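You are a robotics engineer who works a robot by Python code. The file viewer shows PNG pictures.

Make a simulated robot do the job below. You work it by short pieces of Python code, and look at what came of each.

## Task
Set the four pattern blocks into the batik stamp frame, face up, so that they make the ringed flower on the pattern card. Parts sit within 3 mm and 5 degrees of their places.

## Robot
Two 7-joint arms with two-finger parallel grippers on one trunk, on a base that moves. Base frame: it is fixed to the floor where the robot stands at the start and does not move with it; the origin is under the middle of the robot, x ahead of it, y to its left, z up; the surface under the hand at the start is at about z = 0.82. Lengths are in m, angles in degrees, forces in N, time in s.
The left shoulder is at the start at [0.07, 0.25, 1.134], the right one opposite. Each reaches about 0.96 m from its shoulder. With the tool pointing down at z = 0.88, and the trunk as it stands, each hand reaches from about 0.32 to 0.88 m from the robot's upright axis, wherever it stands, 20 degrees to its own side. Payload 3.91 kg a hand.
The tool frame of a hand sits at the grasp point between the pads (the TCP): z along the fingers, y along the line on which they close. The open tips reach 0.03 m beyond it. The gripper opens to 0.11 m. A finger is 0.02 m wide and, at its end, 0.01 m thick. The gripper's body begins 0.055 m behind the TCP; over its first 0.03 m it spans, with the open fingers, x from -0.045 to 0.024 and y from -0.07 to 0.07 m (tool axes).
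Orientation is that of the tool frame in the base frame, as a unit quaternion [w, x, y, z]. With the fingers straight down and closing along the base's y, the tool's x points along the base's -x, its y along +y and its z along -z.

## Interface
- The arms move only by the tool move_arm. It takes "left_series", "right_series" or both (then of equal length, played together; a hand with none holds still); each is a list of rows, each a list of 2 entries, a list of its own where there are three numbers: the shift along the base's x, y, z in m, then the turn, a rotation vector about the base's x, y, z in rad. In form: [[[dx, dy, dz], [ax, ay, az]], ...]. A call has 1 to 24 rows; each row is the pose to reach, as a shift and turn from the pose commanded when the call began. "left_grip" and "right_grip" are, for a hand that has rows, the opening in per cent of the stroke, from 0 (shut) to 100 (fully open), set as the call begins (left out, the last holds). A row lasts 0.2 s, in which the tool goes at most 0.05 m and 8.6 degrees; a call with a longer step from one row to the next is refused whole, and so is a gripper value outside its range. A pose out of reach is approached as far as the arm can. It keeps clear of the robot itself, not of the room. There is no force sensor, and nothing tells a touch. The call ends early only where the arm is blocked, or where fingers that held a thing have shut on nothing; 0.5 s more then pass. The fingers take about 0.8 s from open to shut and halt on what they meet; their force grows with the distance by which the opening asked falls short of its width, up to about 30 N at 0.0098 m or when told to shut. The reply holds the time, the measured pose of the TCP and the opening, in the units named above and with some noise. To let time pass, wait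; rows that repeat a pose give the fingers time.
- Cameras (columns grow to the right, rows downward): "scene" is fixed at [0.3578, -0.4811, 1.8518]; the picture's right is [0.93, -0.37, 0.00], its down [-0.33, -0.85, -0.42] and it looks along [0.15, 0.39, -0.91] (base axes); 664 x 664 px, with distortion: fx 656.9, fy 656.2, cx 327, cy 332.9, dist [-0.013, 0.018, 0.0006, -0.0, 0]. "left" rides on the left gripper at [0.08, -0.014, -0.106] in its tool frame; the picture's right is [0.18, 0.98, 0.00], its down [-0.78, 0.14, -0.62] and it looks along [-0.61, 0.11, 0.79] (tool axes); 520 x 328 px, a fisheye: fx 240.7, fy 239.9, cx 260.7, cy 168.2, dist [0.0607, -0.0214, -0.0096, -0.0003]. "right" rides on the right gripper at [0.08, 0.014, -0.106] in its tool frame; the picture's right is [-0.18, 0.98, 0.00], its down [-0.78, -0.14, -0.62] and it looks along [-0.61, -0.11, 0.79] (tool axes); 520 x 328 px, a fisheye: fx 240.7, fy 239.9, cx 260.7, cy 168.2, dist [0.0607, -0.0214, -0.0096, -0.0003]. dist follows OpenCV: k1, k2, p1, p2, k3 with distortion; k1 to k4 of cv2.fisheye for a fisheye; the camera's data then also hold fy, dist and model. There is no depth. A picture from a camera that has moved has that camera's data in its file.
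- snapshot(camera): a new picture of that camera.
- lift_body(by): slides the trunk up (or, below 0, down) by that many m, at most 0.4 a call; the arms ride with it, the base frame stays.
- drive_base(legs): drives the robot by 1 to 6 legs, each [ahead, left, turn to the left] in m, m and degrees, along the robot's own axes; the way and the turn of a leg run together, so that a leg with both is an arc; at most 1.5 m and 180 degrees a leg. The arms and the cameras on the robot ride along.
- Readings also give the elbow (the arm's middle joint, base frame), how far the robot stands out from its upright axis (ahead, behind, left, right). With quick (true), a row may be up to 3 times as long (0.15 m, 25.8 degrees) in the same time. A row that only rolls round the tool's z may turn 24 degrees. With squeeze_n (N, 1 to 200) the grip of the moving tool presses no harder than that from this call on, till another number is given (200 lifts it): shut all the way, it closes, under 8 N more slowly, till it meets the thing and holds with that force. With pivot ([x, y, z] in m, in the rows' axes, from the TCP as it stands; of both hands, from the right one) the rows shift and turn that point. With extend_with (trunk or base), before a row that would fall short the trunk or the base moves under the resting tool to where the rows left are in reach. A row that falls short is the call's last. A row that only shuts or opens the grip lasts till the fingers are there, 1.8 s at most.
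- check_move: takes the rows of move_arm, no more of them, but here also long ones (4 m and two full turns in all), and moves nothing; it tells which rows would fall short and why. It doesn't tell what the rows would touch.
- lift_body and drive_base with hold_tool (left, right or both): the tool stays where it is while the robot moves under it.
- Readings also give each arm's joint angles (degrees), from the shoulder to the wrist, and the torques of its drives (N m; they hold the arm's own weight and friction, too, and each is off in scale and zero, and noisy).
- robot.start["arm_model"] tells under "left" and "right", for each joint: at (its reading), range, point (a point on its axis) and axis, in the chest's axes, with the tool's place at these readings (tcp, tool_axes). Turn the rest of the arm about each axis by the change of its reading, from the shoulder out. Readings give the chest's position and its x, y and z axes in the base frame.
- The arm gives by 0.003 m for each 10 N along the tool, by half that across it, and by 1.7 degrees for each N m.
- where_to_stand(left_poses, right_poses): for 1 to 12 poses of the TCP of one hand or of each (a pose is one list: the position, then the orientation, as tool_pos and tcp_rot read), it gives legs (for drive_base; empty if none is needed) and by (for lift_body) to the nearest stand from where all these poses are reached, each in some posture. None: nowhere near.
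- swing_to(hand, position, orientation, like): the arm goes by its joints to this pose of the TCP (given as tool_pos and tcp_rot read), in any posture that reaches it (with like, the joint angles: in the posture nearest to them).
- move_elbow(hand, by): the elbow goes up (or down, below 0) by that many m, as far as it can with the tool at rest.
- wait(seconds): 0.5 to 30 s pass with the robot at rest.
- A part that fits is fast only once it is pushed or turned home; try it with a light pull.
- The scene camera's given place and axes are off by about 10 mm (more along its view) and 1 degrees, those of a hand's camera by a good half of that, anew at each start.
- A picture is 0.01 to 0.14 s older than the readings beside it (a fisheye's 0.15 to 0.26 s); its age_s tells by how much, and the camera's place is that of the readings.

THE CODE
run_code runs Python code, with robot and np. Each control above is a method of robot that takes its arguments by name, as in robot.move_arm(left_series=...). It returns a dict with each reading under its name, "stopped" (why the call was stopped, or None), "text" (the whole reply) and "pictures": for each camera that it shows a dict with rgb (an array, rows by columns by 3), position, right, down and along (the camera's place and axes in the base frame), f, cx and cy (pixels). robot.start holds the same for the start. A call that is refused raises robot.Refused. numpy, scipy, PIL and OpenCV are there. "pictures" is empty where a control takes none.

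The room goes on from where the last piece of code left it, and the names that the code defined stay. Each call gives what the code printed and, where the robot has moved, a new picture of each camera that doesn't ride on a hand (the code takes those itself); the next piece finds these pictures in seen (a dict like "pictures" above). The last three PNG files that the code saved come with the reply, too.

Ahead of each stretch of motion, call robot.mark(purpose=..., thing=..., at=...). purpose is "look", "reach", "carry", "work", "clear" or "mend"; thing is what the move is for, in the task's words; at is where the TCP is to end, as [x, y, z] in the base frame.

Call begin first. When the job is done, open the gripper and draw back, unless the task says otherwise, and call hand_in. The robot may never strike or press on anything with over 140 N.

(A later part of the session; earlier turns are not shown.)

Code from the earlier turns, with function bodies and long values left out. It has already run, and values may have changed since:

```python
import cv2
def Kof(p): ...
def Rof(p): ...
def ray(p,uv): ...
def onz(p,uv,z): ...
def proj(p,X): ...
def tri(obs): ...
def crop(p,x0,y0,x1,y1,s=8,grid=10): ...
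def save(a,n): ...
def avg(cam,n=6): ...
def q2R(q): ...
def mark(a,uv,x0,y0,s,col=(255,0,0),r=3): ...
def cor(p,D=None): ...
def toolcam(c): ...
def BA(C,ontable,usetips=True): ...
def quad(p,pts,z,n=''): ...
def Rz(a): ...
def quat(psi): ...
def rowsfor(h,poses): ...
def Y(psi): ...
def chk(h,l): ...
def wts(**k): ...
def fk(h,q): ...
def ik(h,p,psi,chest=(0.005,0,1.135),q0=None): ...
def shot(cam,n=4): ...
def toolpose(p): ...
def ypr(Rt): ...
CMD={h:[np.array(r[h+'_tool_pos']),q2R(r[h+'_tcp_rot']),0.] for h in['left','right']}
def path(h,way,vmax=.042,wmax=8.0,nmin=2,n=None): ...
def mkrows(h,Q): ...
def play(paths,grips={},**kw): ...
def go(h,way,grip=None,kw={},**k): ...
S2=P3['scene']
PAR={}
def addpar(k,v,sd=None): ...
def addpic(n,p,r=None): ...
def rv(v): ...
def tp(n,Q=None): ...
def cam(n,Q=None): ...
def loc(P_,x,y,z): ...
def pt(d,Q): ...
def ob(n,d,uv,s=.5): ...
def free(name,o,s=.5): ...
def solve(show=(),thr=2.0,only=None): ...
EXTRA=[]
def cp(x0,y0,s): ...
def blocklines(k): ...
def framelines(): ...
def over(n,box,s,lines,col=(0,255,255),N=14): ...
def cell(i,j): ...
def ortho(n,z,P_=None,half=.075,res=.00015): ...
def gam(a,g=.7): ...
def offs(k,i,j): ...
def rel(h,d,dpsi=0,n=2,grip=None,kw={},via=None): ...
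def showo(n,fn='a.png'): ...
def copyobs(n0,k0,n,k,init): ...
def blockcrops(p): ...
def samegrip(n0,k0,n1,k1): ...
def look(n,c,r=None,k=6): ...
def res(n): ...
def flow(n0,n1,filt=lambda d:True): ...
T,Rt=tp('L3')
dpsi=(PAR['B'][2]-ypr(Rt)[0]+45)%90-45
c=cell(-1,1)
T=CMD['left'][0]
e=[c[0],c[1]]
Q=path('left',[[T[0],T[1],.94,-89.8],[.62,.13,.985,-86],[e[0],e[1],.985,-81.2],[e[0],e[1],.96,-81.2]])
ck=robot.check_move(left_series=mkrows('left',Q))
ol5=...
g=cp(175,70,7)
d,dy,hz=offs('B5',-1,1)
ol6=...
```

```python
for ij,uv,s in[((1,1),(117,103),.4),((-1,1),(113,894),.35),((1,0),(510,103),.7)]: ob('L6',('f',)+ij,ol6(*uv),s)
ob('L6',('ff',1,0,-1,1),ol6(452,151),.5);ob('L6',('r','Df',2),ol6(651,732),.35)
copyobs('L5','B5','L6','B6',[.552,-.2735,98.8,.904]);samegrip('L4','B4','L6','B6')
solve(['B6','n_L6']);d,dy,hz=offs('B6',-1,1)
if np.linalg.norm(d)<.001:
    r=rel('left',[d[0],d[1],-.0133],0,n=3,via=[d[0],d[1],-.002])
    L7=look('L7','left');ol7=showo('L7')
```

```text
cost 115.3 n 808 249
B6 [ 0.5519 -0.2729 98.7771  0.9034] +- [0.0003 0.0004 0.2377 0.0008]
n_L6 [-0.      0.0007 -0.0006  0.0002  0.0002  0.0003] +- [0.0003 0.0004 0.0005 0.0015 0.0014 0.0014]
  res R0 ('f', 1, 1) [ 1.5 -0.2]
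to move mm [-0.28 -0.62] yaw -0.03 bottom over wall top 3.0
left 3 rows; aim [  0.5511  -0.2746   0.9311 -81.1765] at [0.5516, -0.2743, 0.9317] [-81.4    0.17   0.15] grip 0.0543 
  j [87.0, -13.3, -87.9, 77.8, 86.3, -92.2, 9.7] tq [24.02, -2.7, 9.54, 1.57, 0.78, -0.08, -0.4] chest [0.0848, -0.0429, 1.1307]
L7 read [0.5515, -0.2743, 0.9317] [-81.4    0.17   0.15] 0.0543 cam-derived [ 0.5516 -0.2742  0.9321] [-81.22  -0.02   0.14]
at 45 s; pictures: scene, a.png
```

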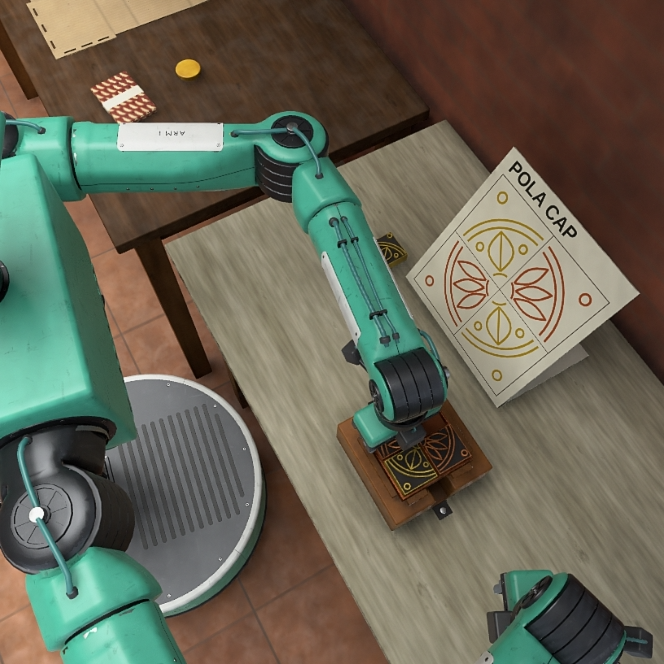

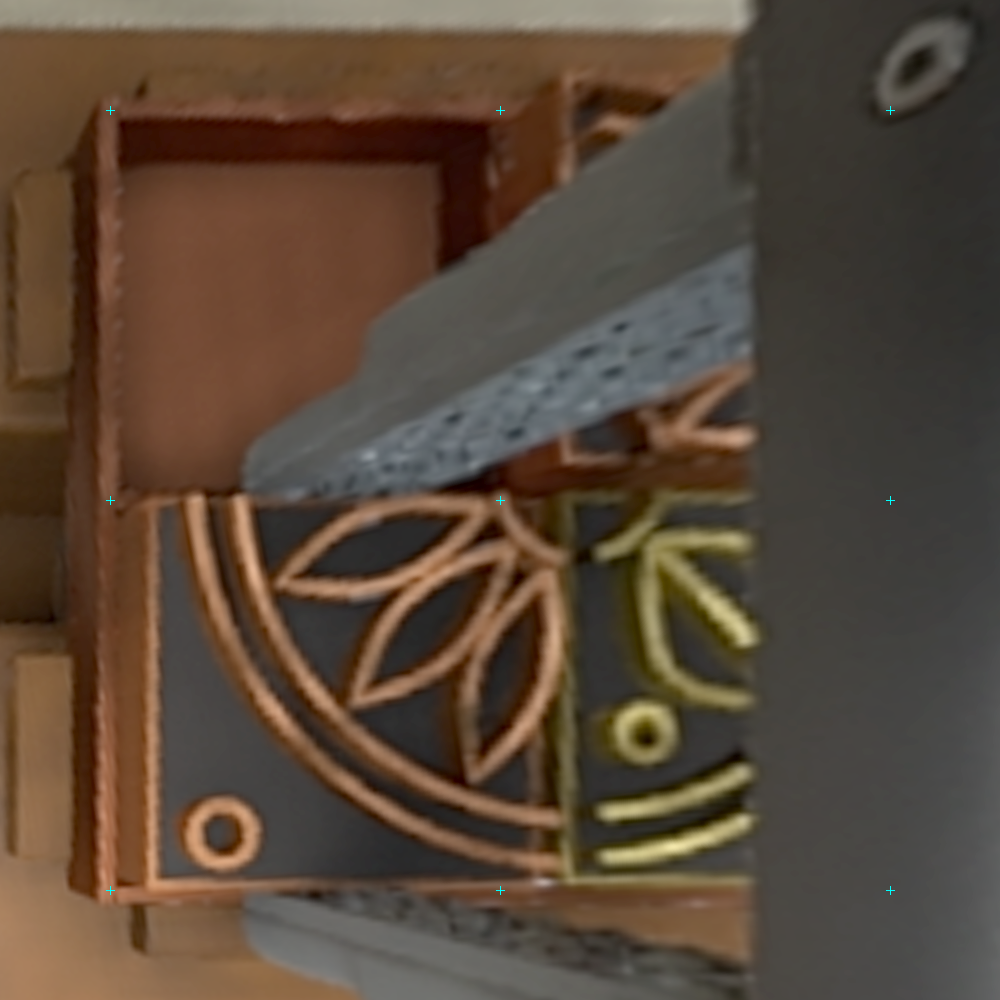

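```python
robot.mark(purpose='clear',thing='red pattern block',at=[.5516,-.2743,.932])
r=rel('left',[0,0,0],n=1,grip=66)
T=CMD['left'][0];A=PAR['A']
Q=path('left',[[T[0],T[1],.99,-81.2],[.60,.03,.98,-80],[A[0],A[1]+.012,.94,A[2]-90],[A[0],A[1],.895,A[2]-90]])
ck=robot.check_move(left_series=mkrows('left',Q));print(len(Q),ck['text']);print(Q.round(3))
if 'short' not in ck['text']:
    robot.mark(purpose='reach',thing='yellow pattern block',at=[float(A[0]),float(A[1]),.866])
    r=play({'left':Q})
    L8=look('L8','left');S6=shot('scene',6)
    save(gam(over('L8',(175,45,345,175),7,blocklines('A'))),'a.png');save(crop(S6,325,365,505,540,6),'b.png')
```

```text
left 1 rows; aim [  0.5511  -0.2746   0.9311 -81.1765] at [0.5507, -0.2736, 0.9309] [-81.4    0.17   0.15] grip 0.0722 
  j [86.9, -13.2, -87.9, 77.9, 86.3, -92.1, 9.7] tq [24.43, -4.05, 9.78, -0.26, 0.68, -0.29, -0.46] chest [0.0849, -0.043, 1.1306]
12 every row is in reach
[[  0.552  -0.268   0.953 -81.159]
 [  0.558  -0.234   0.975 -81.034]
 [  0.564  -0.193   0.983 -80.878]
 [  0.571  -0.152   0.985 -80.717]
 [  0.577  -0.111   0.985 -80.554]
 [  0.586  -0.07    0.983 -80.381]
 [  0.596  -0.03    0.979 -80.19 ]
 [  0.611   0.009   0.974 -79.969]
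 [  0.636   0.042   0.965 -79.697]
 [  0.67    0.056   0.947 -79.391]
 [  0.693   0.059   0.913 -79.194]
 [  0.695   0.055   0.895 -79.174]]
left 12 rows; aim [  0.6948   0.0551   0.895  -79.1744] at [0.695, 0.0561, 0.8957] [-79.13   0.03   0.32] grip 0.0722 
  j [82.6, 27.9, -86.6, 92.0, 83.2, -90.4, -15.3] tq [26.46, -1.22, 11.17, 0.69, 0.53, -0.18, -0.34] chest [0.0849, -0.0421, 1.1351]
L8 read [0.695, 0.0557, 0.8959] [-79.13  -0.04   0.41] 0.0722 cam-derived [0.6941 0.0555 0.896 ] [-79.15  -0.08   0.3 ]
at 49 s; pictures: scene, a.png, b.png
```

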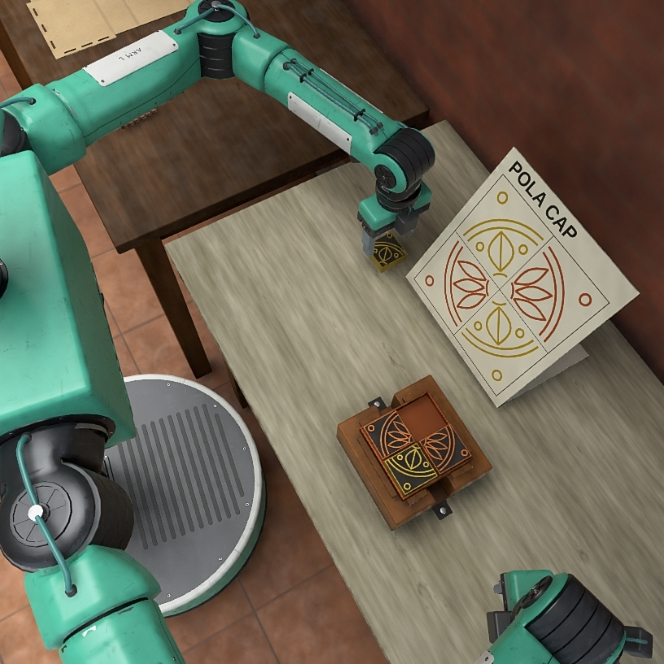

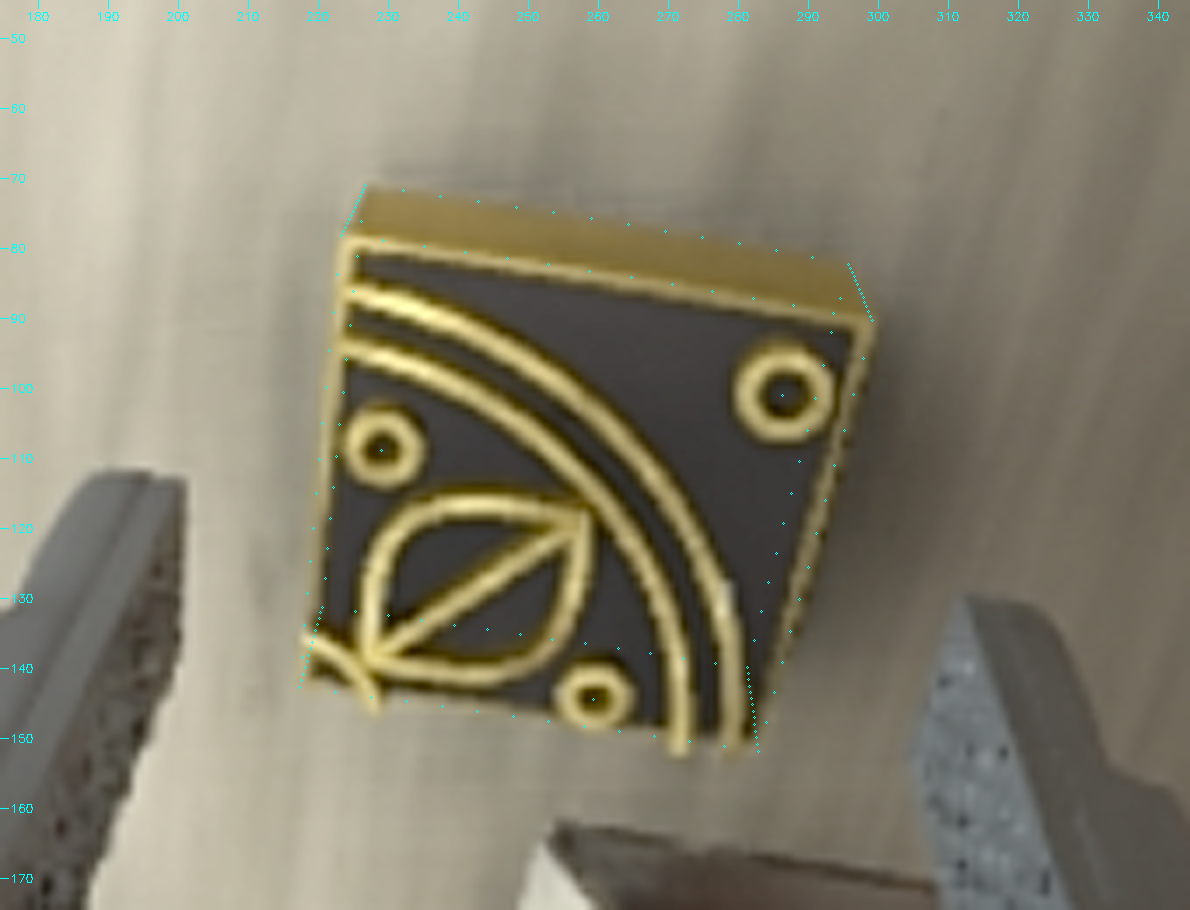

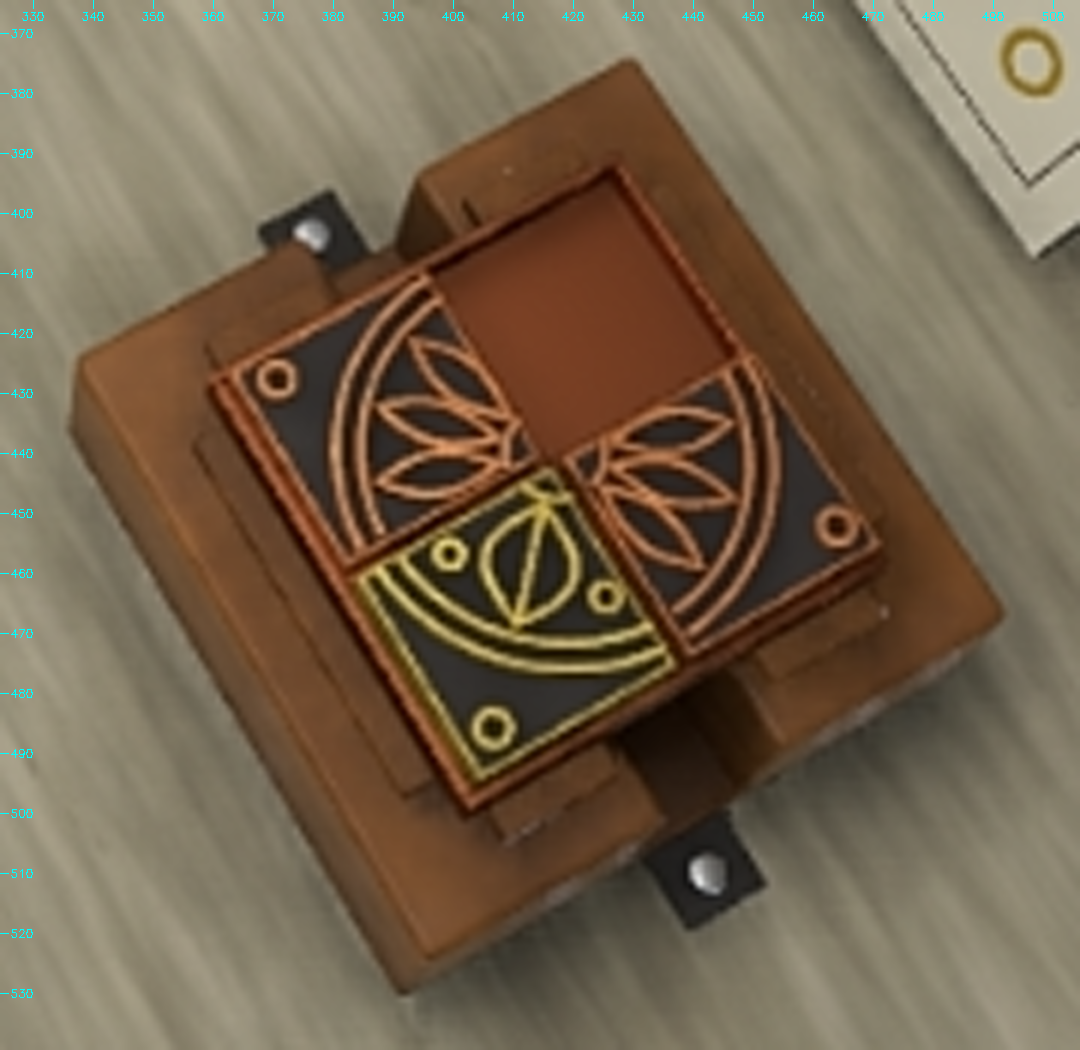

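```python
g=cp(175,45,7)
for i,a in[(0,(784,394)),(1,(383,449)),(2,(594,697))]: ob('L8',('r','A',i),g(*a),.3)
for d,uv in[((1,1,1),(878,320)),((1,1,0),(852,263)),((-1,1,1),(338,233)),((-1,1,0),(365,184)),((-1,-1,1),(301,682)),((1,-1,1),(758,749))]: ob('L8',('c','A')+d,g(*uv))
free('cardBL',dict(L8=g(541,838)),.8)
addpar('Bf',[.5516,-.2735,98.8,.891]);g=cp(325,365,6);ob('S',('r','Bf',0),g(277,379),.3)
for d,uv in[((1,1,1),(228,369)),((1,-1,1),(426,270)),((-1,-1,1),(542,459)),((-1,1,1),(348,570))]: ob('S',('c','Bf')+d,g(*uv))
EXTRA.append(lambda Q:(Q['Bf'][3]-Q['Df'][3])/.002)
solve(['zt','bh','rel','A','Bf','n_L8'])
T,Rt=tp('L8');print(T,ypr(Rt))
d=np.r_[PAR['A'][:2],PAR['zt'][0]+.0456]-T;dpsi=(PAR['A'][2]-ypr(Rt)[0]+45)%90-45;print(d,dpsi)
if np.linalg.norm(d[:2])<.005:
    r=rel('left',d,dpsi,n=3,via=[d[0],d[1],d[2]/2])
    if abs(r['left_tool_pos'][2]-PAR['zt'][0]-.0456)<.001:
        r=rel('left',[0,0,0],n=1,grip=0,kw=dict(squeeze_n=20))
    L9=look('L9','left')
    save(gam(over('L9',(175,70,345,200),7,blocklines('A'))),'a.png')
```

```text
cost 120.4 n 851 265
zt [0.8202] +- [0.0007]
bh [0.0194] +- [0.0002]
rel [0.0048] +- [0.0001]
A [ 0.6948  0.0551 10.7669] +- [0.0003 0.0003 0.2097]
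Bf [ 0.5518 -0.2741 97.8731  0.8918] +- [0.0006 0.0006 0.5619 0.0021]
n_L8 [-0.     -0.0001  0.     -0.0003 -0.     -0.    ] +- [0.0003 0.0003 0.0004 0.0015 0.0015 0.0015]
  res R0 ('f', 1, 1) [ 1.5 -0.2]
[0.69462559 0.05547301 0.89598217] [-79.14  -0.06   0.34]
[ 0.00022014 -0.00032363 -0.03018944] -0.09310932512983072
left 3 rows; aim [  0.695    0.0548   0.8648 -79.2675] at [0.6946, 0.0561, 0.8639] [-79.13  -0.04   0.41] grip 0.0722 
  j [81.2, 27.8, -88.8, 91.3, 81.8, -87.3, -15.5] tq [26.83, -1.37, 10.29, 0.71, 0.63, -0.05, -0.44] chest [0.0847, -0.0425, 1.1318]
L9 read [0.6947, 0.0557, 0.8641] [-79.13  -0.04   0.41] 0.0722 cam-derived [0.6949 0.0565 0.8654] [-79.14  -0.02   0.3 ]
at 51 s; pictures: scene, a.png
```

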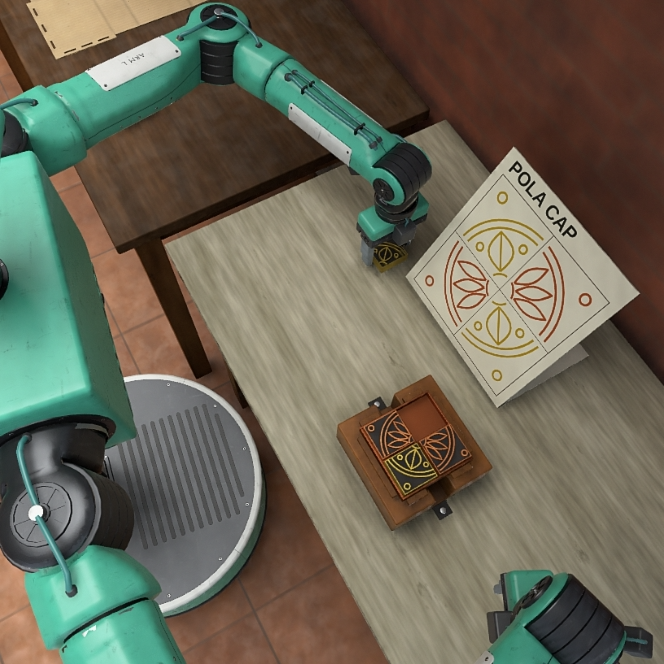

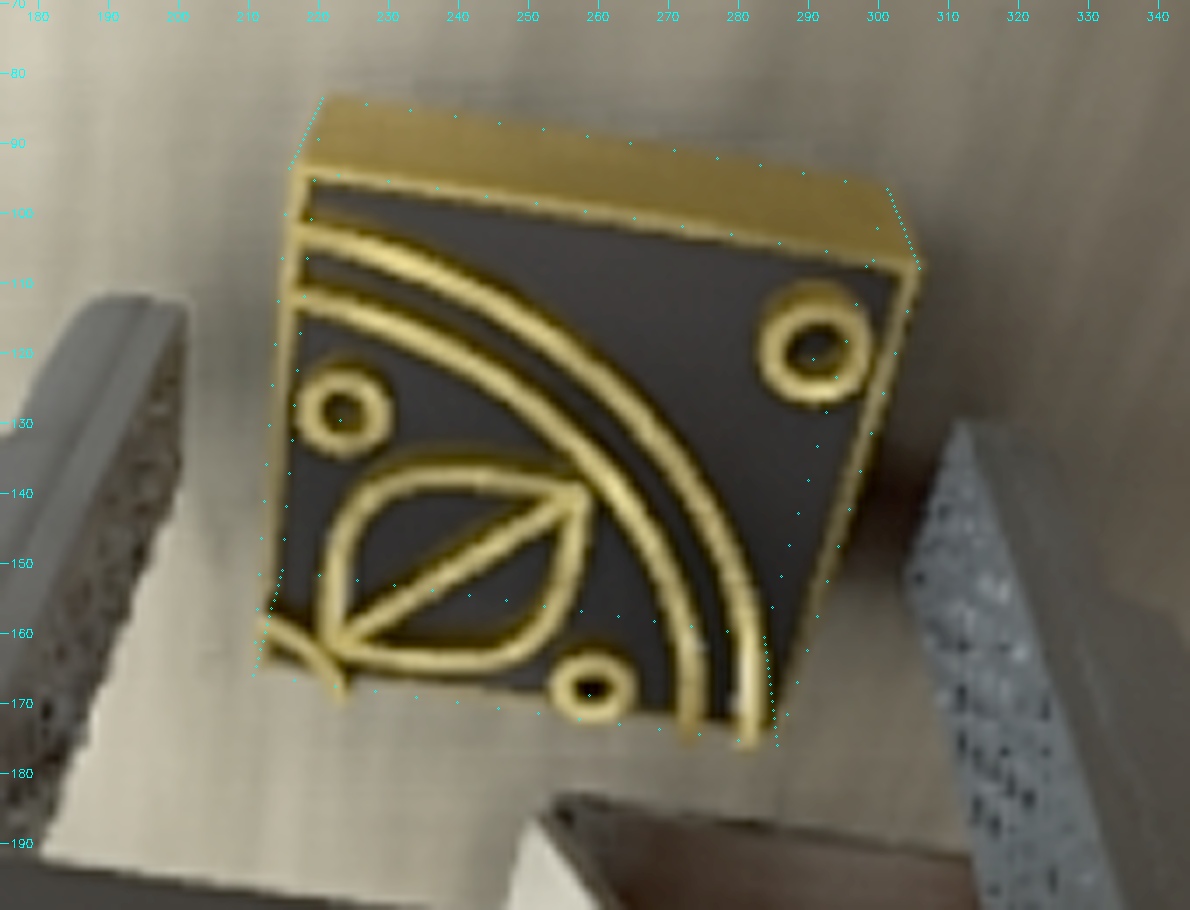

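```python
g=cp(175,70,7)
for i,a in[(0,(816,351)),(1,(344,412)),(2,(592,688))]: ob('L9',('r','A',i),g(*a),.3)
for d,uv in[((1,1,1),(924,261)),((1,1,0),(892,186)),((-1,1,1),(292,162)),((-1,1,0),(327,93)),((-1,-1,1),(259,665)),((1,-1,1),(779,735))]: ob('L9',('c','A')+d,g(*uv))
free('cardBL',dict(L9=g(529,819)),.8)
solve(['zt','bh','rel','A','n_L9']);T,Rt=tp('L9');print(T,'tips above table',T[2]-.03-PAR['zt'][0])
```

```text
cost 123.3 n 877 271
zt [0.8201] +- [0.0007]
bh [0.0194] +- [0.0002]
rel [0.0048] +- [0.0001]
A [ 0.6949  0.0553 10.7347] +- [0.0003 0.0003 0.1612]
n_L9 [-0.0001 -0.0004  0.0005 -0.0002  0.0001  0.0001] +- [0.0003 0.0003 0.0004 0.0015 0.0015 0.0014]
  res R0 ('f', 1, 1) [ 1.5 -0.2]
[0.69471339 0.05561207 0.8651111 ] tips above table 0.01500411662171719
at 51 s; pictures: none, as the robot has not moved
```

```python
r=rel('left',[0,0,.001],n=1,grip=0,kw=dict(squeeze_n=20))
L10=shot('left',6);addpic('L10',L10,r);print(toolpose(L10)[0])
save(gam(over('L10',(175,70,345,200),7,blocklines('A'))),'a.png')
```

```text
left 1 rows; aim [  0.695    0.0548   0.8658 -79.2675] at [0.6941, 0.0559, 0.8664] [-79.13   0.16  -0.02] grip 0.0545 
  j [81.2, 27.8, -88.6, 91.1, 82.2, -87.5, -15.7] tq [26.68, -1.55, 9.86, 2.0, 0.68, -0.17, -0.37] chest [0.0845, -0.0425, 1.1319]
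[0.69585416 0.05688001 0.86726273]
at 52 s; pictures: scene, a.png
```

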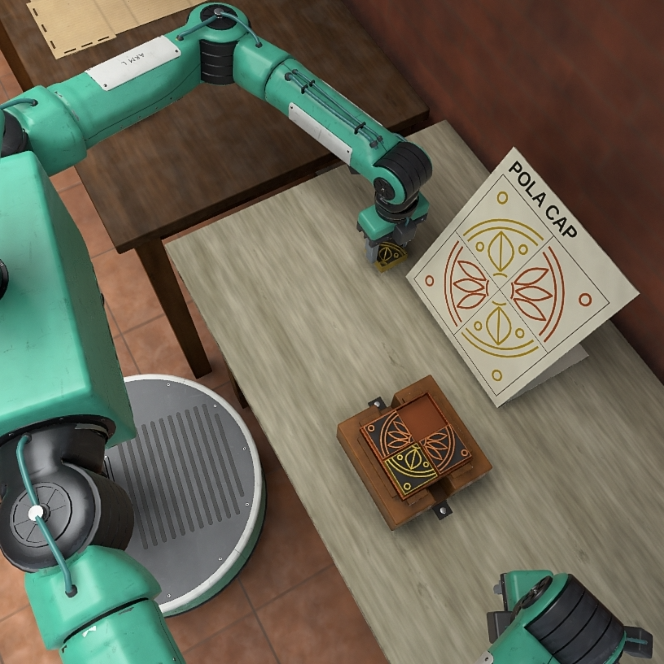

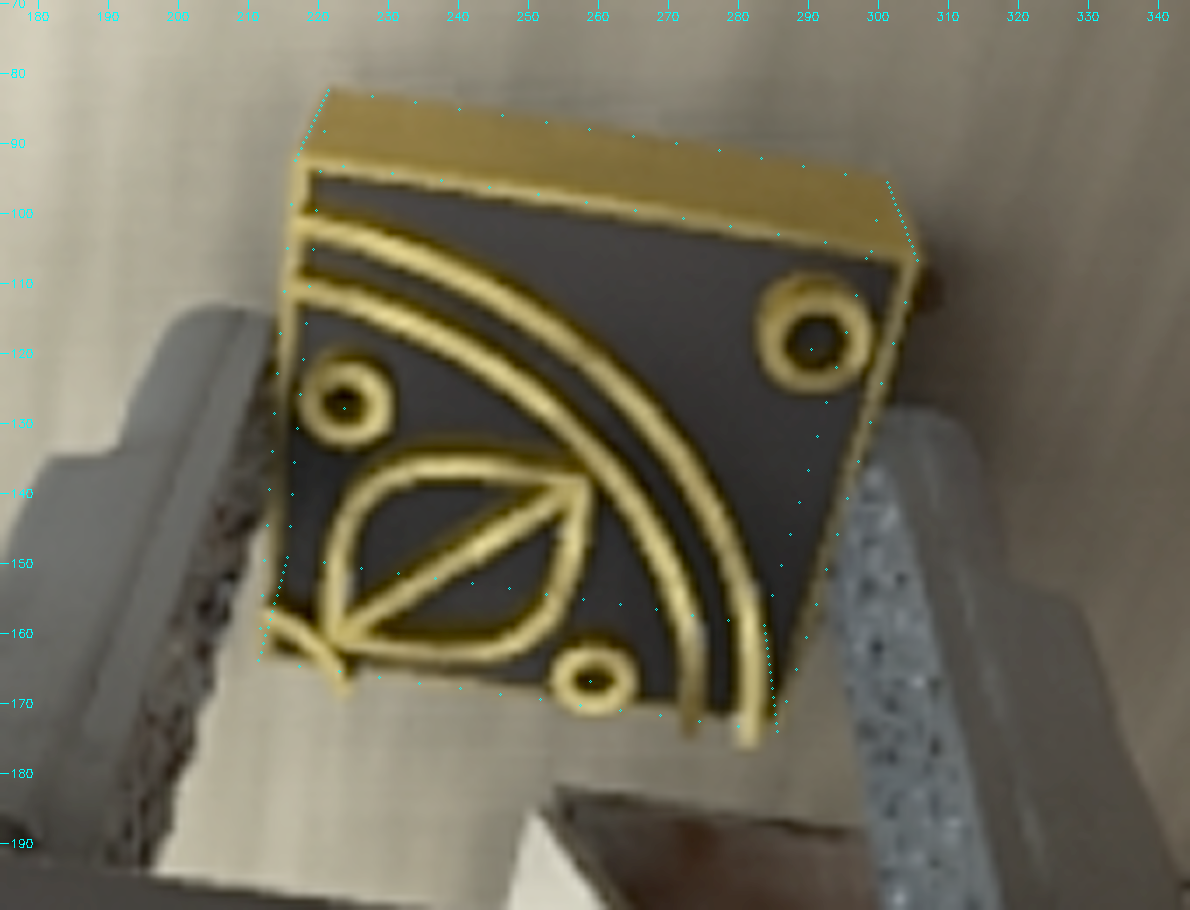

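```python
c=cell(1,1);T=CMD['left'][0];print(c);e=[c[0]-.0003,c[1]-.0005]
Q=path('left',[[T[0],T[1],.91,-79.3],[.62,.04,.975,-80],[e[0],e[1],.99,-81.1],[e[0],e[1],.966,-81.1]],vmax=.032)
ck=robot.check_move(left_series=mkrows('left',Q));print(len(Q),ck['text']);print(Q.round(3))
if 'short' not in ck['text']:
    robot.mark(purpose='carry',thing='yellow pattern block',at=[float(c[0]),float(c[1]),.945])
    r=play({'left':Q})
    L11=look('L11','left');ol11=showo('L11')
    save(gam(crop(L11,175,70,345,200,7)),'b.png')
```

```text
[ 0.60990861 -0.26455959  0.90033534]
15 every row is in reach
[[  0.694   0.054   0.883 -79.292]
 [  0.684   0.053   0.911 -79.4  ]
 [  0.665   0.049   0.935 -79.577]
 [  0.644   0.039   0.954 -79.792]
 [  0.631   0.014   0.966 -79.987]
 [  0.624  -0.014   0.973 -80.145]
 [  0.62   -0.044   0.977 -80.283]
 [  0.617  -0.074   0.98  -80.407]
 [  0.615  -0.105   0.982 -80.522]
 [  0.614  -0.135   0.983 -80.632]
 [  0.613  -0.166   0.984 -80.742]
 [  0.612  -0.196   0.984 -80.852]
 [  0.611  -0.227   0.982 -80.962]
 [  0.61   -0.256   0.976 -81.069]
 [  0.61   -0.265   0.966 -81.1  ]]
left 15 rows; aim [  0.6096  -0.2651   0.966  -81.1   ] at [0.6098, -0.263, 0.9663] [-80.99   0.03   0.32] grip 0.0545 
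  j [89.1, -13.0, -85.0, 69.2, 87.1, -94.7, 1.0] tq [25.49, -1.79, 9.89, 0.51, 0.52, -0.12, -0.46] chest [0.0843, -0.0432, 1.1347]
L11 read [0.6105, -0.2641, 0.9675] [-80.99   0.03   0.32] 0.0545 cam-derived [ 0.6102 -0.2648  0.9657] [-81.08  -0.01   0.28]
at 56 s; pictures: scene, a.png, b.png
```

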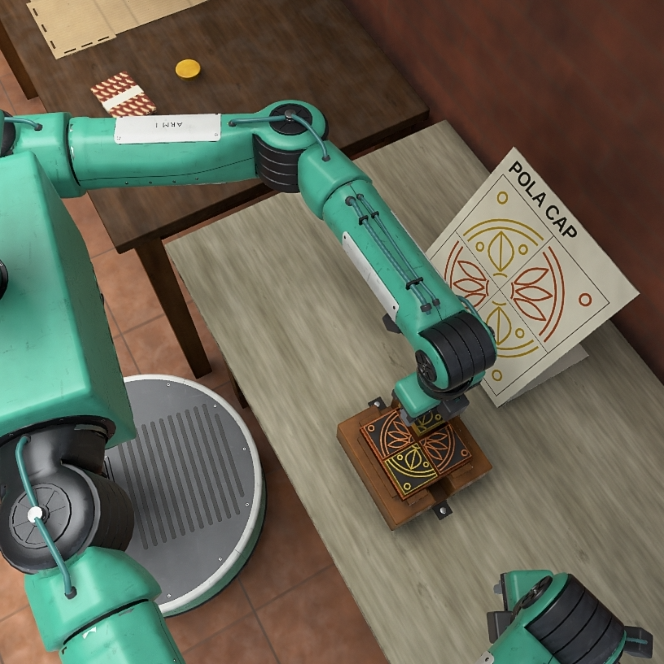

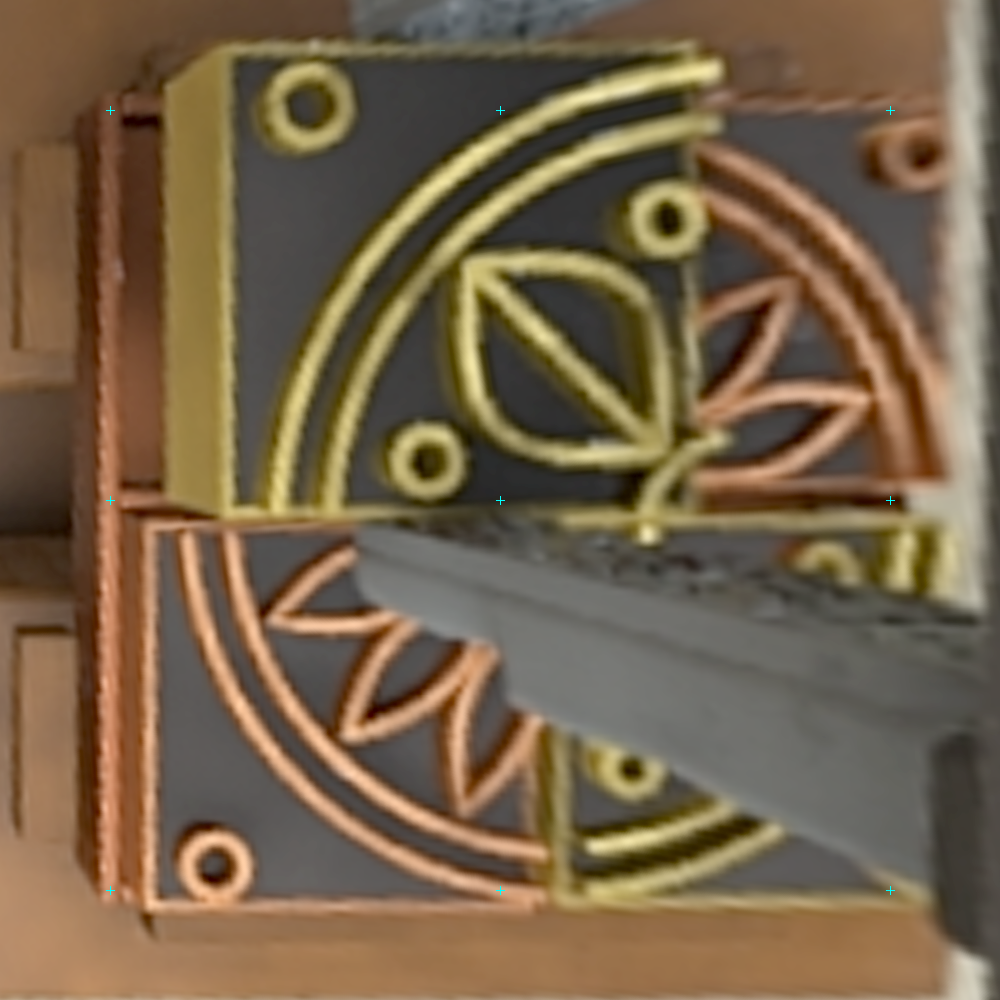

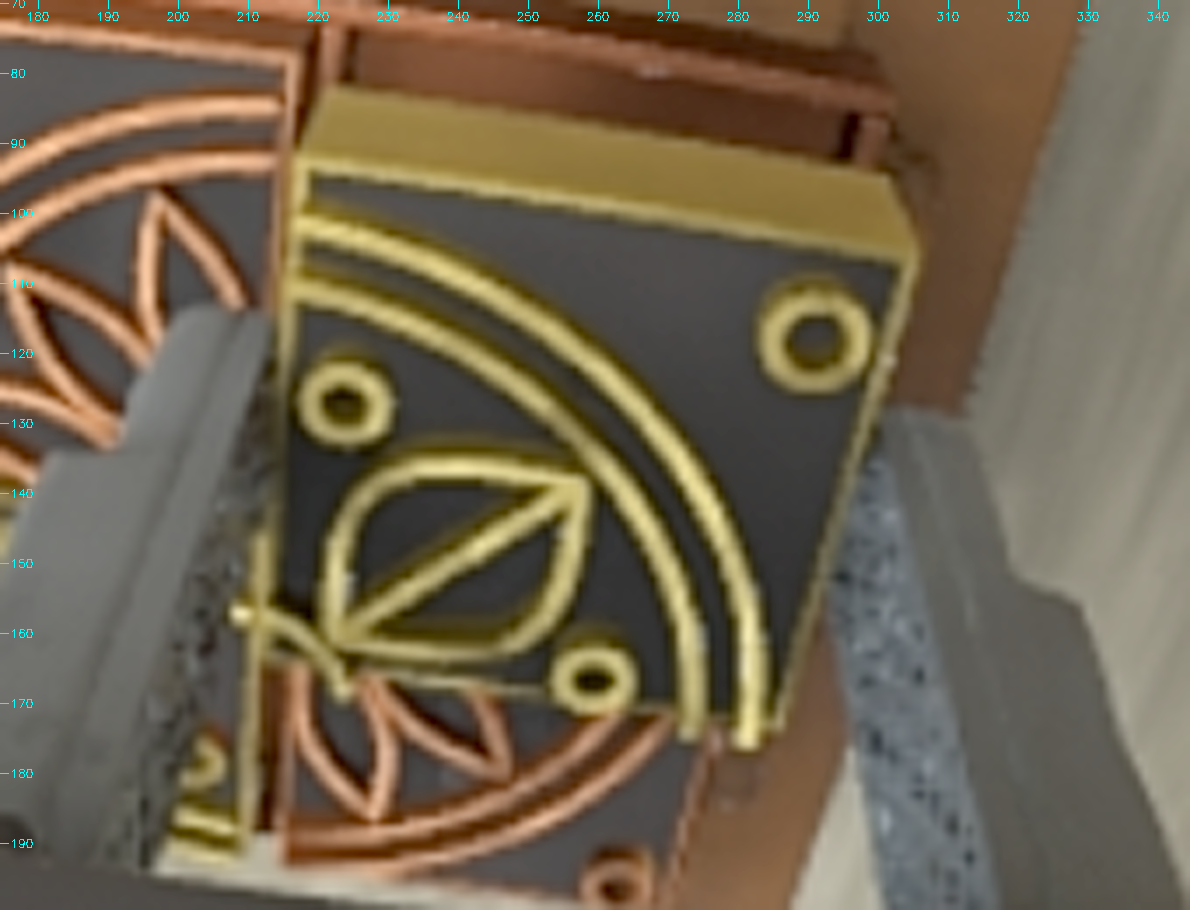

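```python
for ij,uv,s in[((1,1),(111,105),.4),((0,1),(109,499),.35),((-1,1),(108,895),.5)]: ob('L11',('f',)+ij,ol11(*uv),s)
ob('L11',('r','Bf',0),ol11(215,864),.3);ob('L11',('c','Bf',1,1,1),ol11(143,911));ob('L11',('c','Bf',1,-1,1),ol11(144,520))
ob('L11',('r','Df',2),ol11(634,767),.4);ob('L11',('r','Cf',0),ol11(922,155),.5)
g=cp(175,70,7);addpar('A10',PAR['A']);addpar('A11',[.61,-.2646,8.8,.92])
for n,k in(('L10','A10'),('L11','A11')):
    for i,a in[(0,(815,341)),(1,(346,404)),(2,(594,680))]: ob(n,('r',k,i),g(*a),.3)
    for d,uv in[((1,1,1),(922,252)),((1,1,0),(890,177)),((-1,1,1),(294,154)),((-1,1,0),(329,86)),((-1,-1,1),(260,658)),((1,-1,1),(782,728))]: ob(n,('c',k)+d,g(*uv))
samegrip('L10','A10','L11','A11')
solve(['F','Fp','Fz','Fd','zt','bh','rel','Df','Cf','Bf','A11','n_L11']);d,dy,hz=offs('A11',1,1);print(tp('L11')[0])
if np.linalg.norm(d)<.003 and .012<hz<.024:
    r=rel('left',[d[0],d[1],.003-hz],dy,n=3,via=[d[0],d[1],-.004])
    L12=look('L12','left');ol12=showo('L12')
```

```text
cost 128.8 n 944 290
F [ 0.5853 -0.2982  8.7294] +- [0.0002 0.0002 0.0761]
Fp [0.059] +- [0.0001]
Fz [0.0802] +- [0.0004]
Fd [0.0109] +- [0.0004]
zt [0.8203] +- [0.0006]
bh [0.0193] +- [0.0002]
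rel [0.0048] +- [0.0001]
Df [  0.5612  -0.3313 188.5523   0.8913] +- [0.0003 0.0003 0.2265 0.0007]
Cf [  0.6194  -0.3223 -81.1244   0.8914] +- [0.0004 0.0004 0.5199 0.001 ]
Bf [ 0.5518 -0.2737 98.3937  0.891 ] +- [0.0003 0.0003 0.3932 0.0008]
A11 [ 0.6105 -0.2641  9.0503  0.9205] +- [0.0003 0.0004 0.21   0.0008]
n_L11 [-0.      0.0003 -0.0002  0.      0.      0.0002] +- [0.0003 0.0003 0.0004 0.0014 0.0014 0.0014]
  res R0 ('f', 1, 1) [ 1.5 -0.2]
to move mm [-0.54 -0.48] yaw -0.32 bottom over wall top 20.1
[ 0.61034046 -0.26409483  0.96659663]
left 3 rows; aim [  0.6091  -0.2655   0.9489 -81.4209] at [0.609, -0.266, 0.949] [-81.08   0.03   0.32] grip 0.0545 
  j [88.6, -12.9, -86.8, 69.5, 87.2, -92.9, 1.2] tq [26.23, -1.92, 8.91, 0.81, 0.6, -0.17, -0.42] chest [0.0843, -0.0442, 1.1331]
L12 read [0.6092, -0.2658, 0.9489] [-80.99   0.03   0.32] 0.0545 cam-derived [ 0.609  -0.2653  0.9481] [-81.08  -0.06   0.32]
at 57 s; pictures: scene, a.png
```

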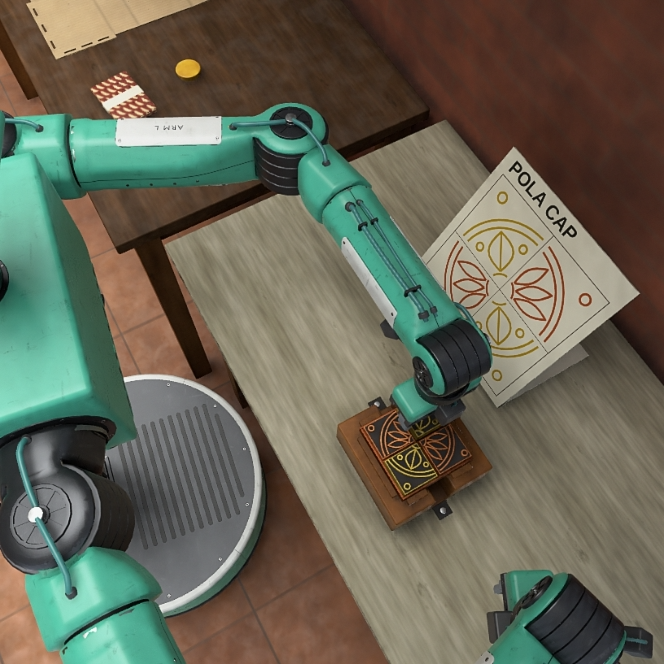

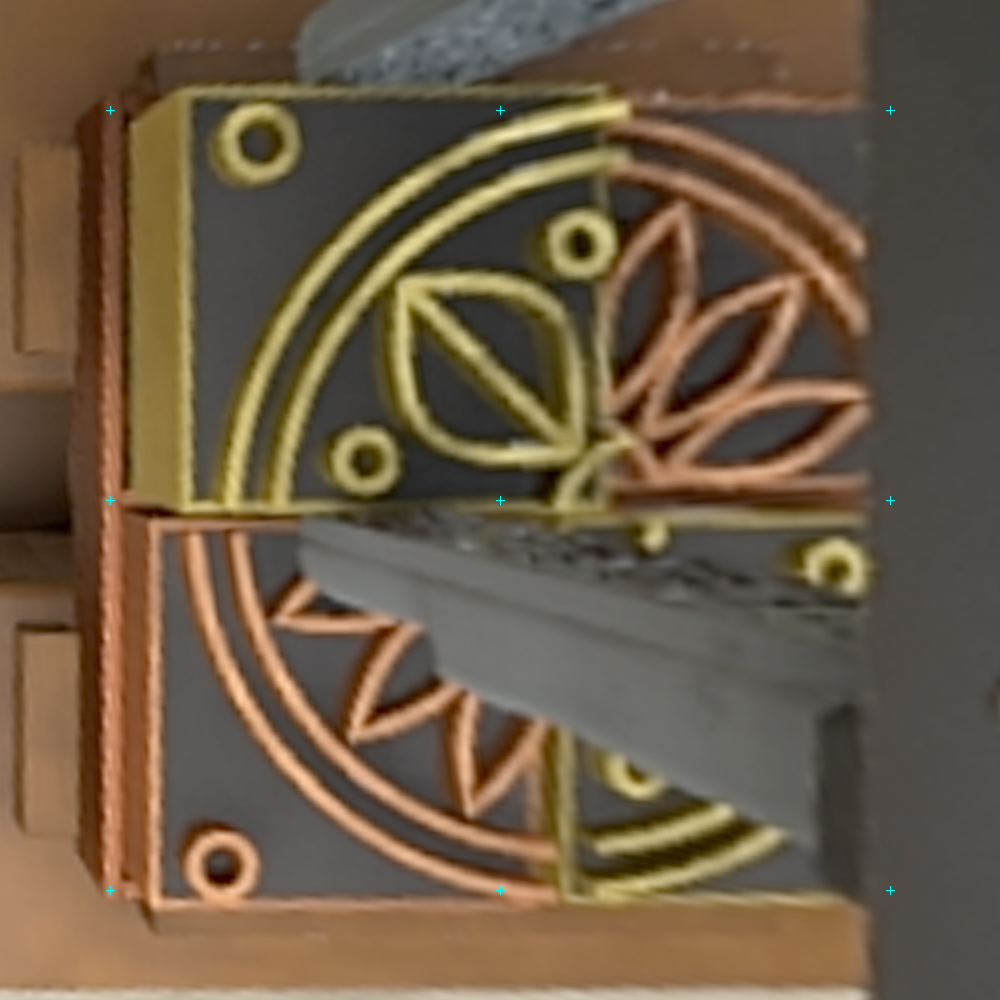

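```python
for ij,uv,s in[((1,1),(113,104),.5),((0,1),(112,497.5),.4),((-1,1),(111,893),.5)]: ob('L12',('f',)+ij,ol12(*uv),s)
ob('L12',('r','Bf',0),ol12(222,865),.3);ob('L12',('c','Bf',1,1,1),ol12(149,909));ob('L12',('c','Bf',1,-1,1),ol12(149,519));ob('L12',('r','Df',1),ol12(838,567),.4)
copyobs('L11','A11','L12','A12',[.61,-.2646,8.8,.903]);samegrip('L10','A10','L12','A12')
solve(['A12','n_L12']);d,dy,hz=offs('A12',1,1)
gap=tp('L12')[0][2]-.03-(PAR['Bf'][3]+PAR['bh'][0]+PAR['rel'][0]);print('tip over neighbour',gap)
if np.linalg.norm(d)<.0015:
    r=rel('left',[d[0],d[1],-gap],dy/2,n=3,via=[d[0],d[1],0])
    L13=look('L13','left');ol13=showo('L13')
```

```text
cost 132.9 n 985 300
A12 [ 0.6089 -0.265   9.0037  0.9026] +- [0.0003 0.0004 0.2106 0.0008]
n_L12 [-0.0004  0.0006 -0.     -0.0001  0.0002 -0.0005] +- [0.0003 0.0003 0.0004 0.0014 0.0014 0.0014]
  res R0 ('f', 1, 1) [ 1.4 -0.2]
to move mm [1.12 0.32] yaw -0.28 bottom over wall top 2.1
tip over neighbour 0.0035188115789707153
left 3 rows; aim [  0.6102  -0.2652   0.9454 -81.5592] at [0.6098, -0.2663, 0.9458] [-81.49   0.02   0.32] grip 0.0545 
  j [88.3, -13.0, -87.0, 69.0, 87.1, -92.8, 0.4] tq [25.39, -2.98, 10.21, 0.51, 0.66, -0.2, -0.29] chest [0.0843, -0.044, 1.1331]
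L13 read [0.6097, -0.2664, 0.9459] [-81.49   0.02   0.32] 0.0545 cam-derived [ 0.6121 -0.2645  0.9456] [-81.63  -0.04   0.41]
at 58 s; pictures: scene, a.png
```

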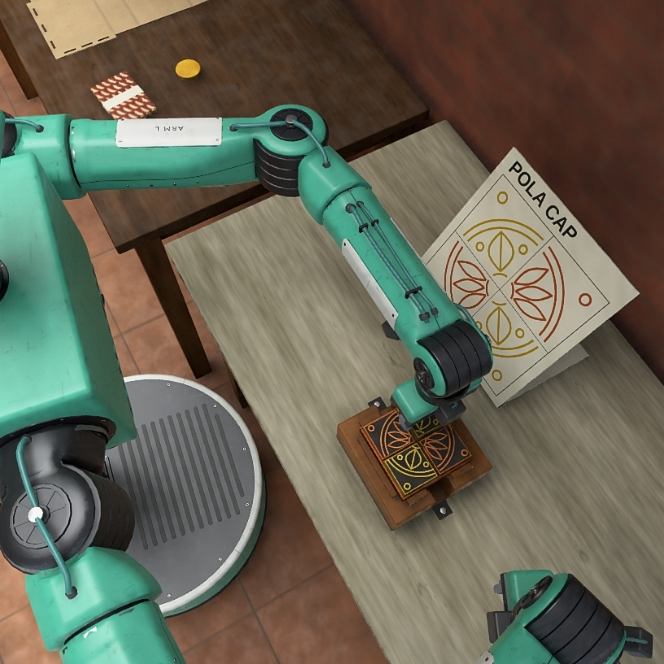

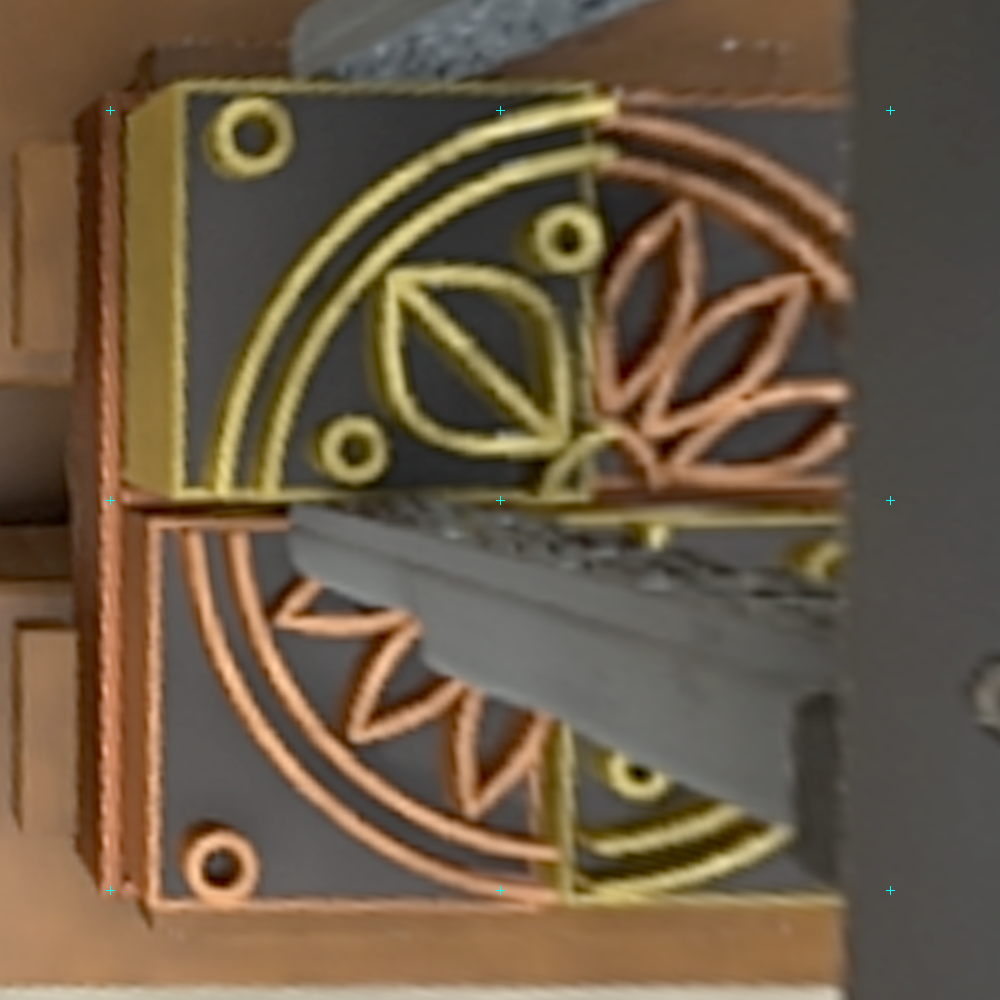

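```python
robot.mark(purpose='clear',thing='yellow pattern block',at=[.61,-.265,.946])
r=rel('left',[0,0,0],n=1,grip=55)
L14=look('L14','left');ol14=showo('L14')
```

```text
left 1 rows; aim [  0.6102  -0.2652   0.9454 -81.5592] at [0.6102, -0.2663, 0.9459] [-81.56   0.11   0.4 ] grip 0.0606 
  j [88.3, -13.1, -87.0, 68.9, 87.1, -92.8, 0.3] tq [25.35, -3.08, 9.58, 0.41, 0.71, -0.22, -0.38] chest [0.0842, -0.0441, 1.1331]
L14 read [0.6102, -0.2663, 0.9458] [-81.56   0.11   0.4 ] 0.0606 cam-derived [ 0.6108 -0.2636  0.9455] [-81.48   0.17   0.4 ]
at 60 s; pictures: scene, a.png
```

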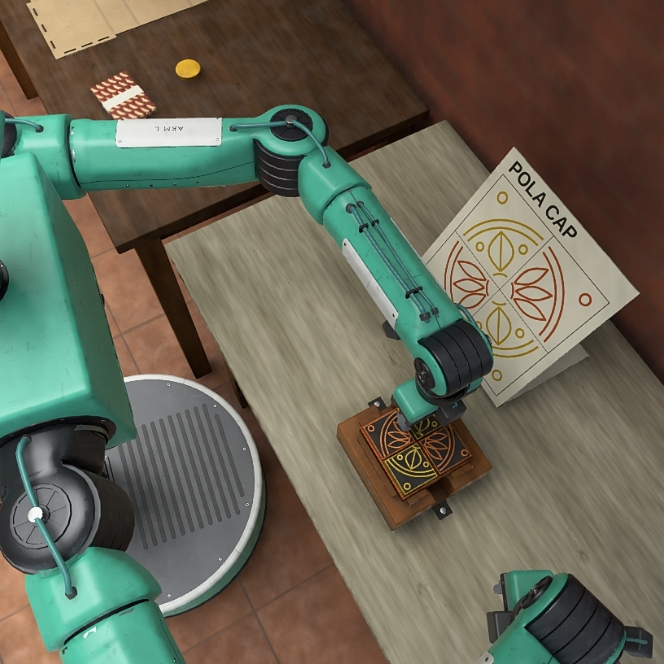

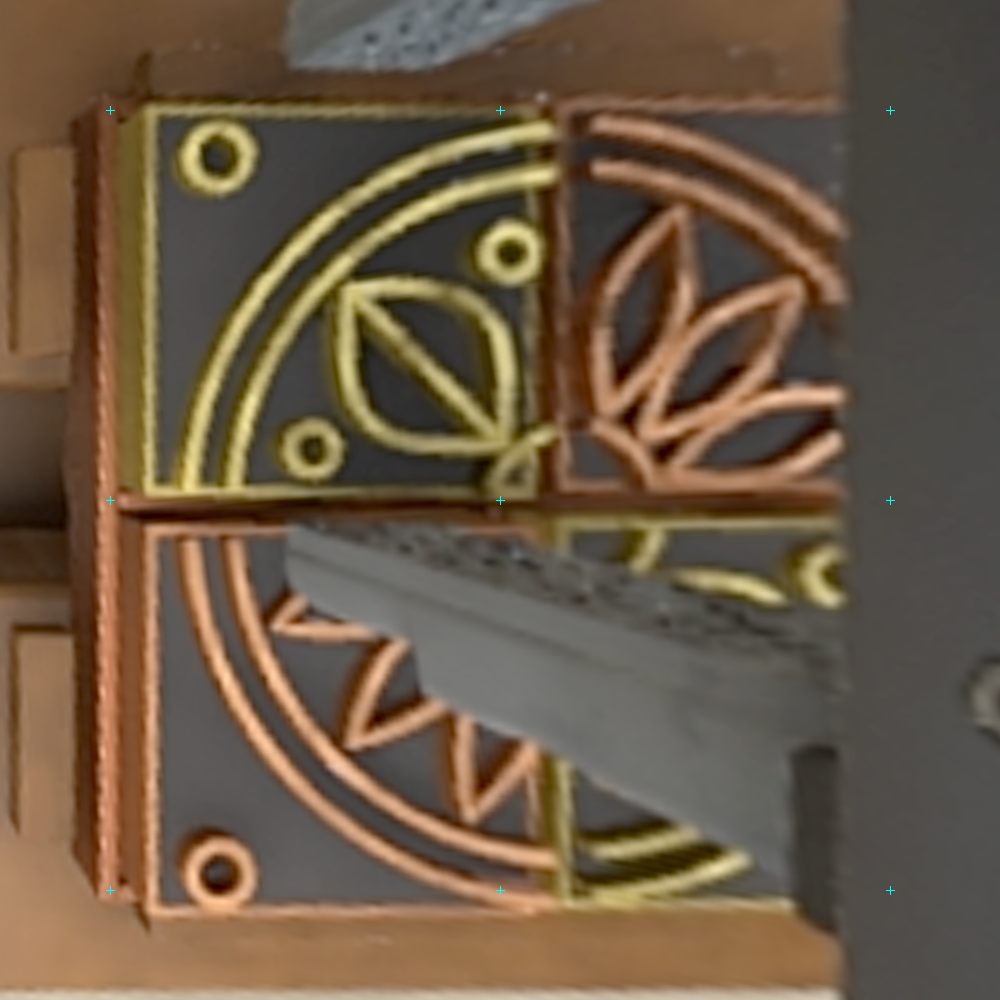

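```python
T=CMD['left'][0]
robot.mark(purpose='clear',thing='batik stamp frame',at=[.56,-.13,1.06])
r=go('left',[[T[0],T[1],1.01,-81.5],[.56,-.13,1.06,-81.5]],grip=100)
L15=look('L15','left');S7=shot('scene',8);addpic('S7',S7)
zr=PAR['Df'][3]+PAR['bh'][0]+PAR['rel'][0]
a,oa=ortho('S7',zr);b,ob_=ortho('L15',zr)
for im in(a,b):
    e=(PAR['Fp'][0]/2+PAR['ra'][0])/.00015
    for i in(-1,1):
        for j in(-1,1): cv2.drawMarker(im,(int(500+i*e),int(500+j*e)),(0,255,255),0,10,1)
save(gam(a),'a.png');save(gam(b),'b.png')
save(np.abs(S7['rgb'].astype(int)-S2['rgb']).clip(0,85).astype(np.uint8)*3,'c.png')
```

```text
left 6 rows; aim [  0.56  -0.13   1.06 -81.5 ] at [0.5614, -0.1291, 1.0612] [-81.65  -0.14   0.33] grip 0.1096 
  j [98.0, 6.8, -80.9, 97.0, 98.8, -99.1, 9.9] tq [25.54, -1.19, 9.65, -0.93, 0.64, -0.24, -0.48] chest [0.0844, -0.0426, 1.1334]
L15 read [0.5613, -0.1291, 1.0612] [-81.56  -0.05   0.41] 0.1096 cam-derived [ 0.561  -0.1292  1.0601] [-81.56  -0.17   0.26]
at 62 s; pictures: scene, a.png, b.png, c.png
```

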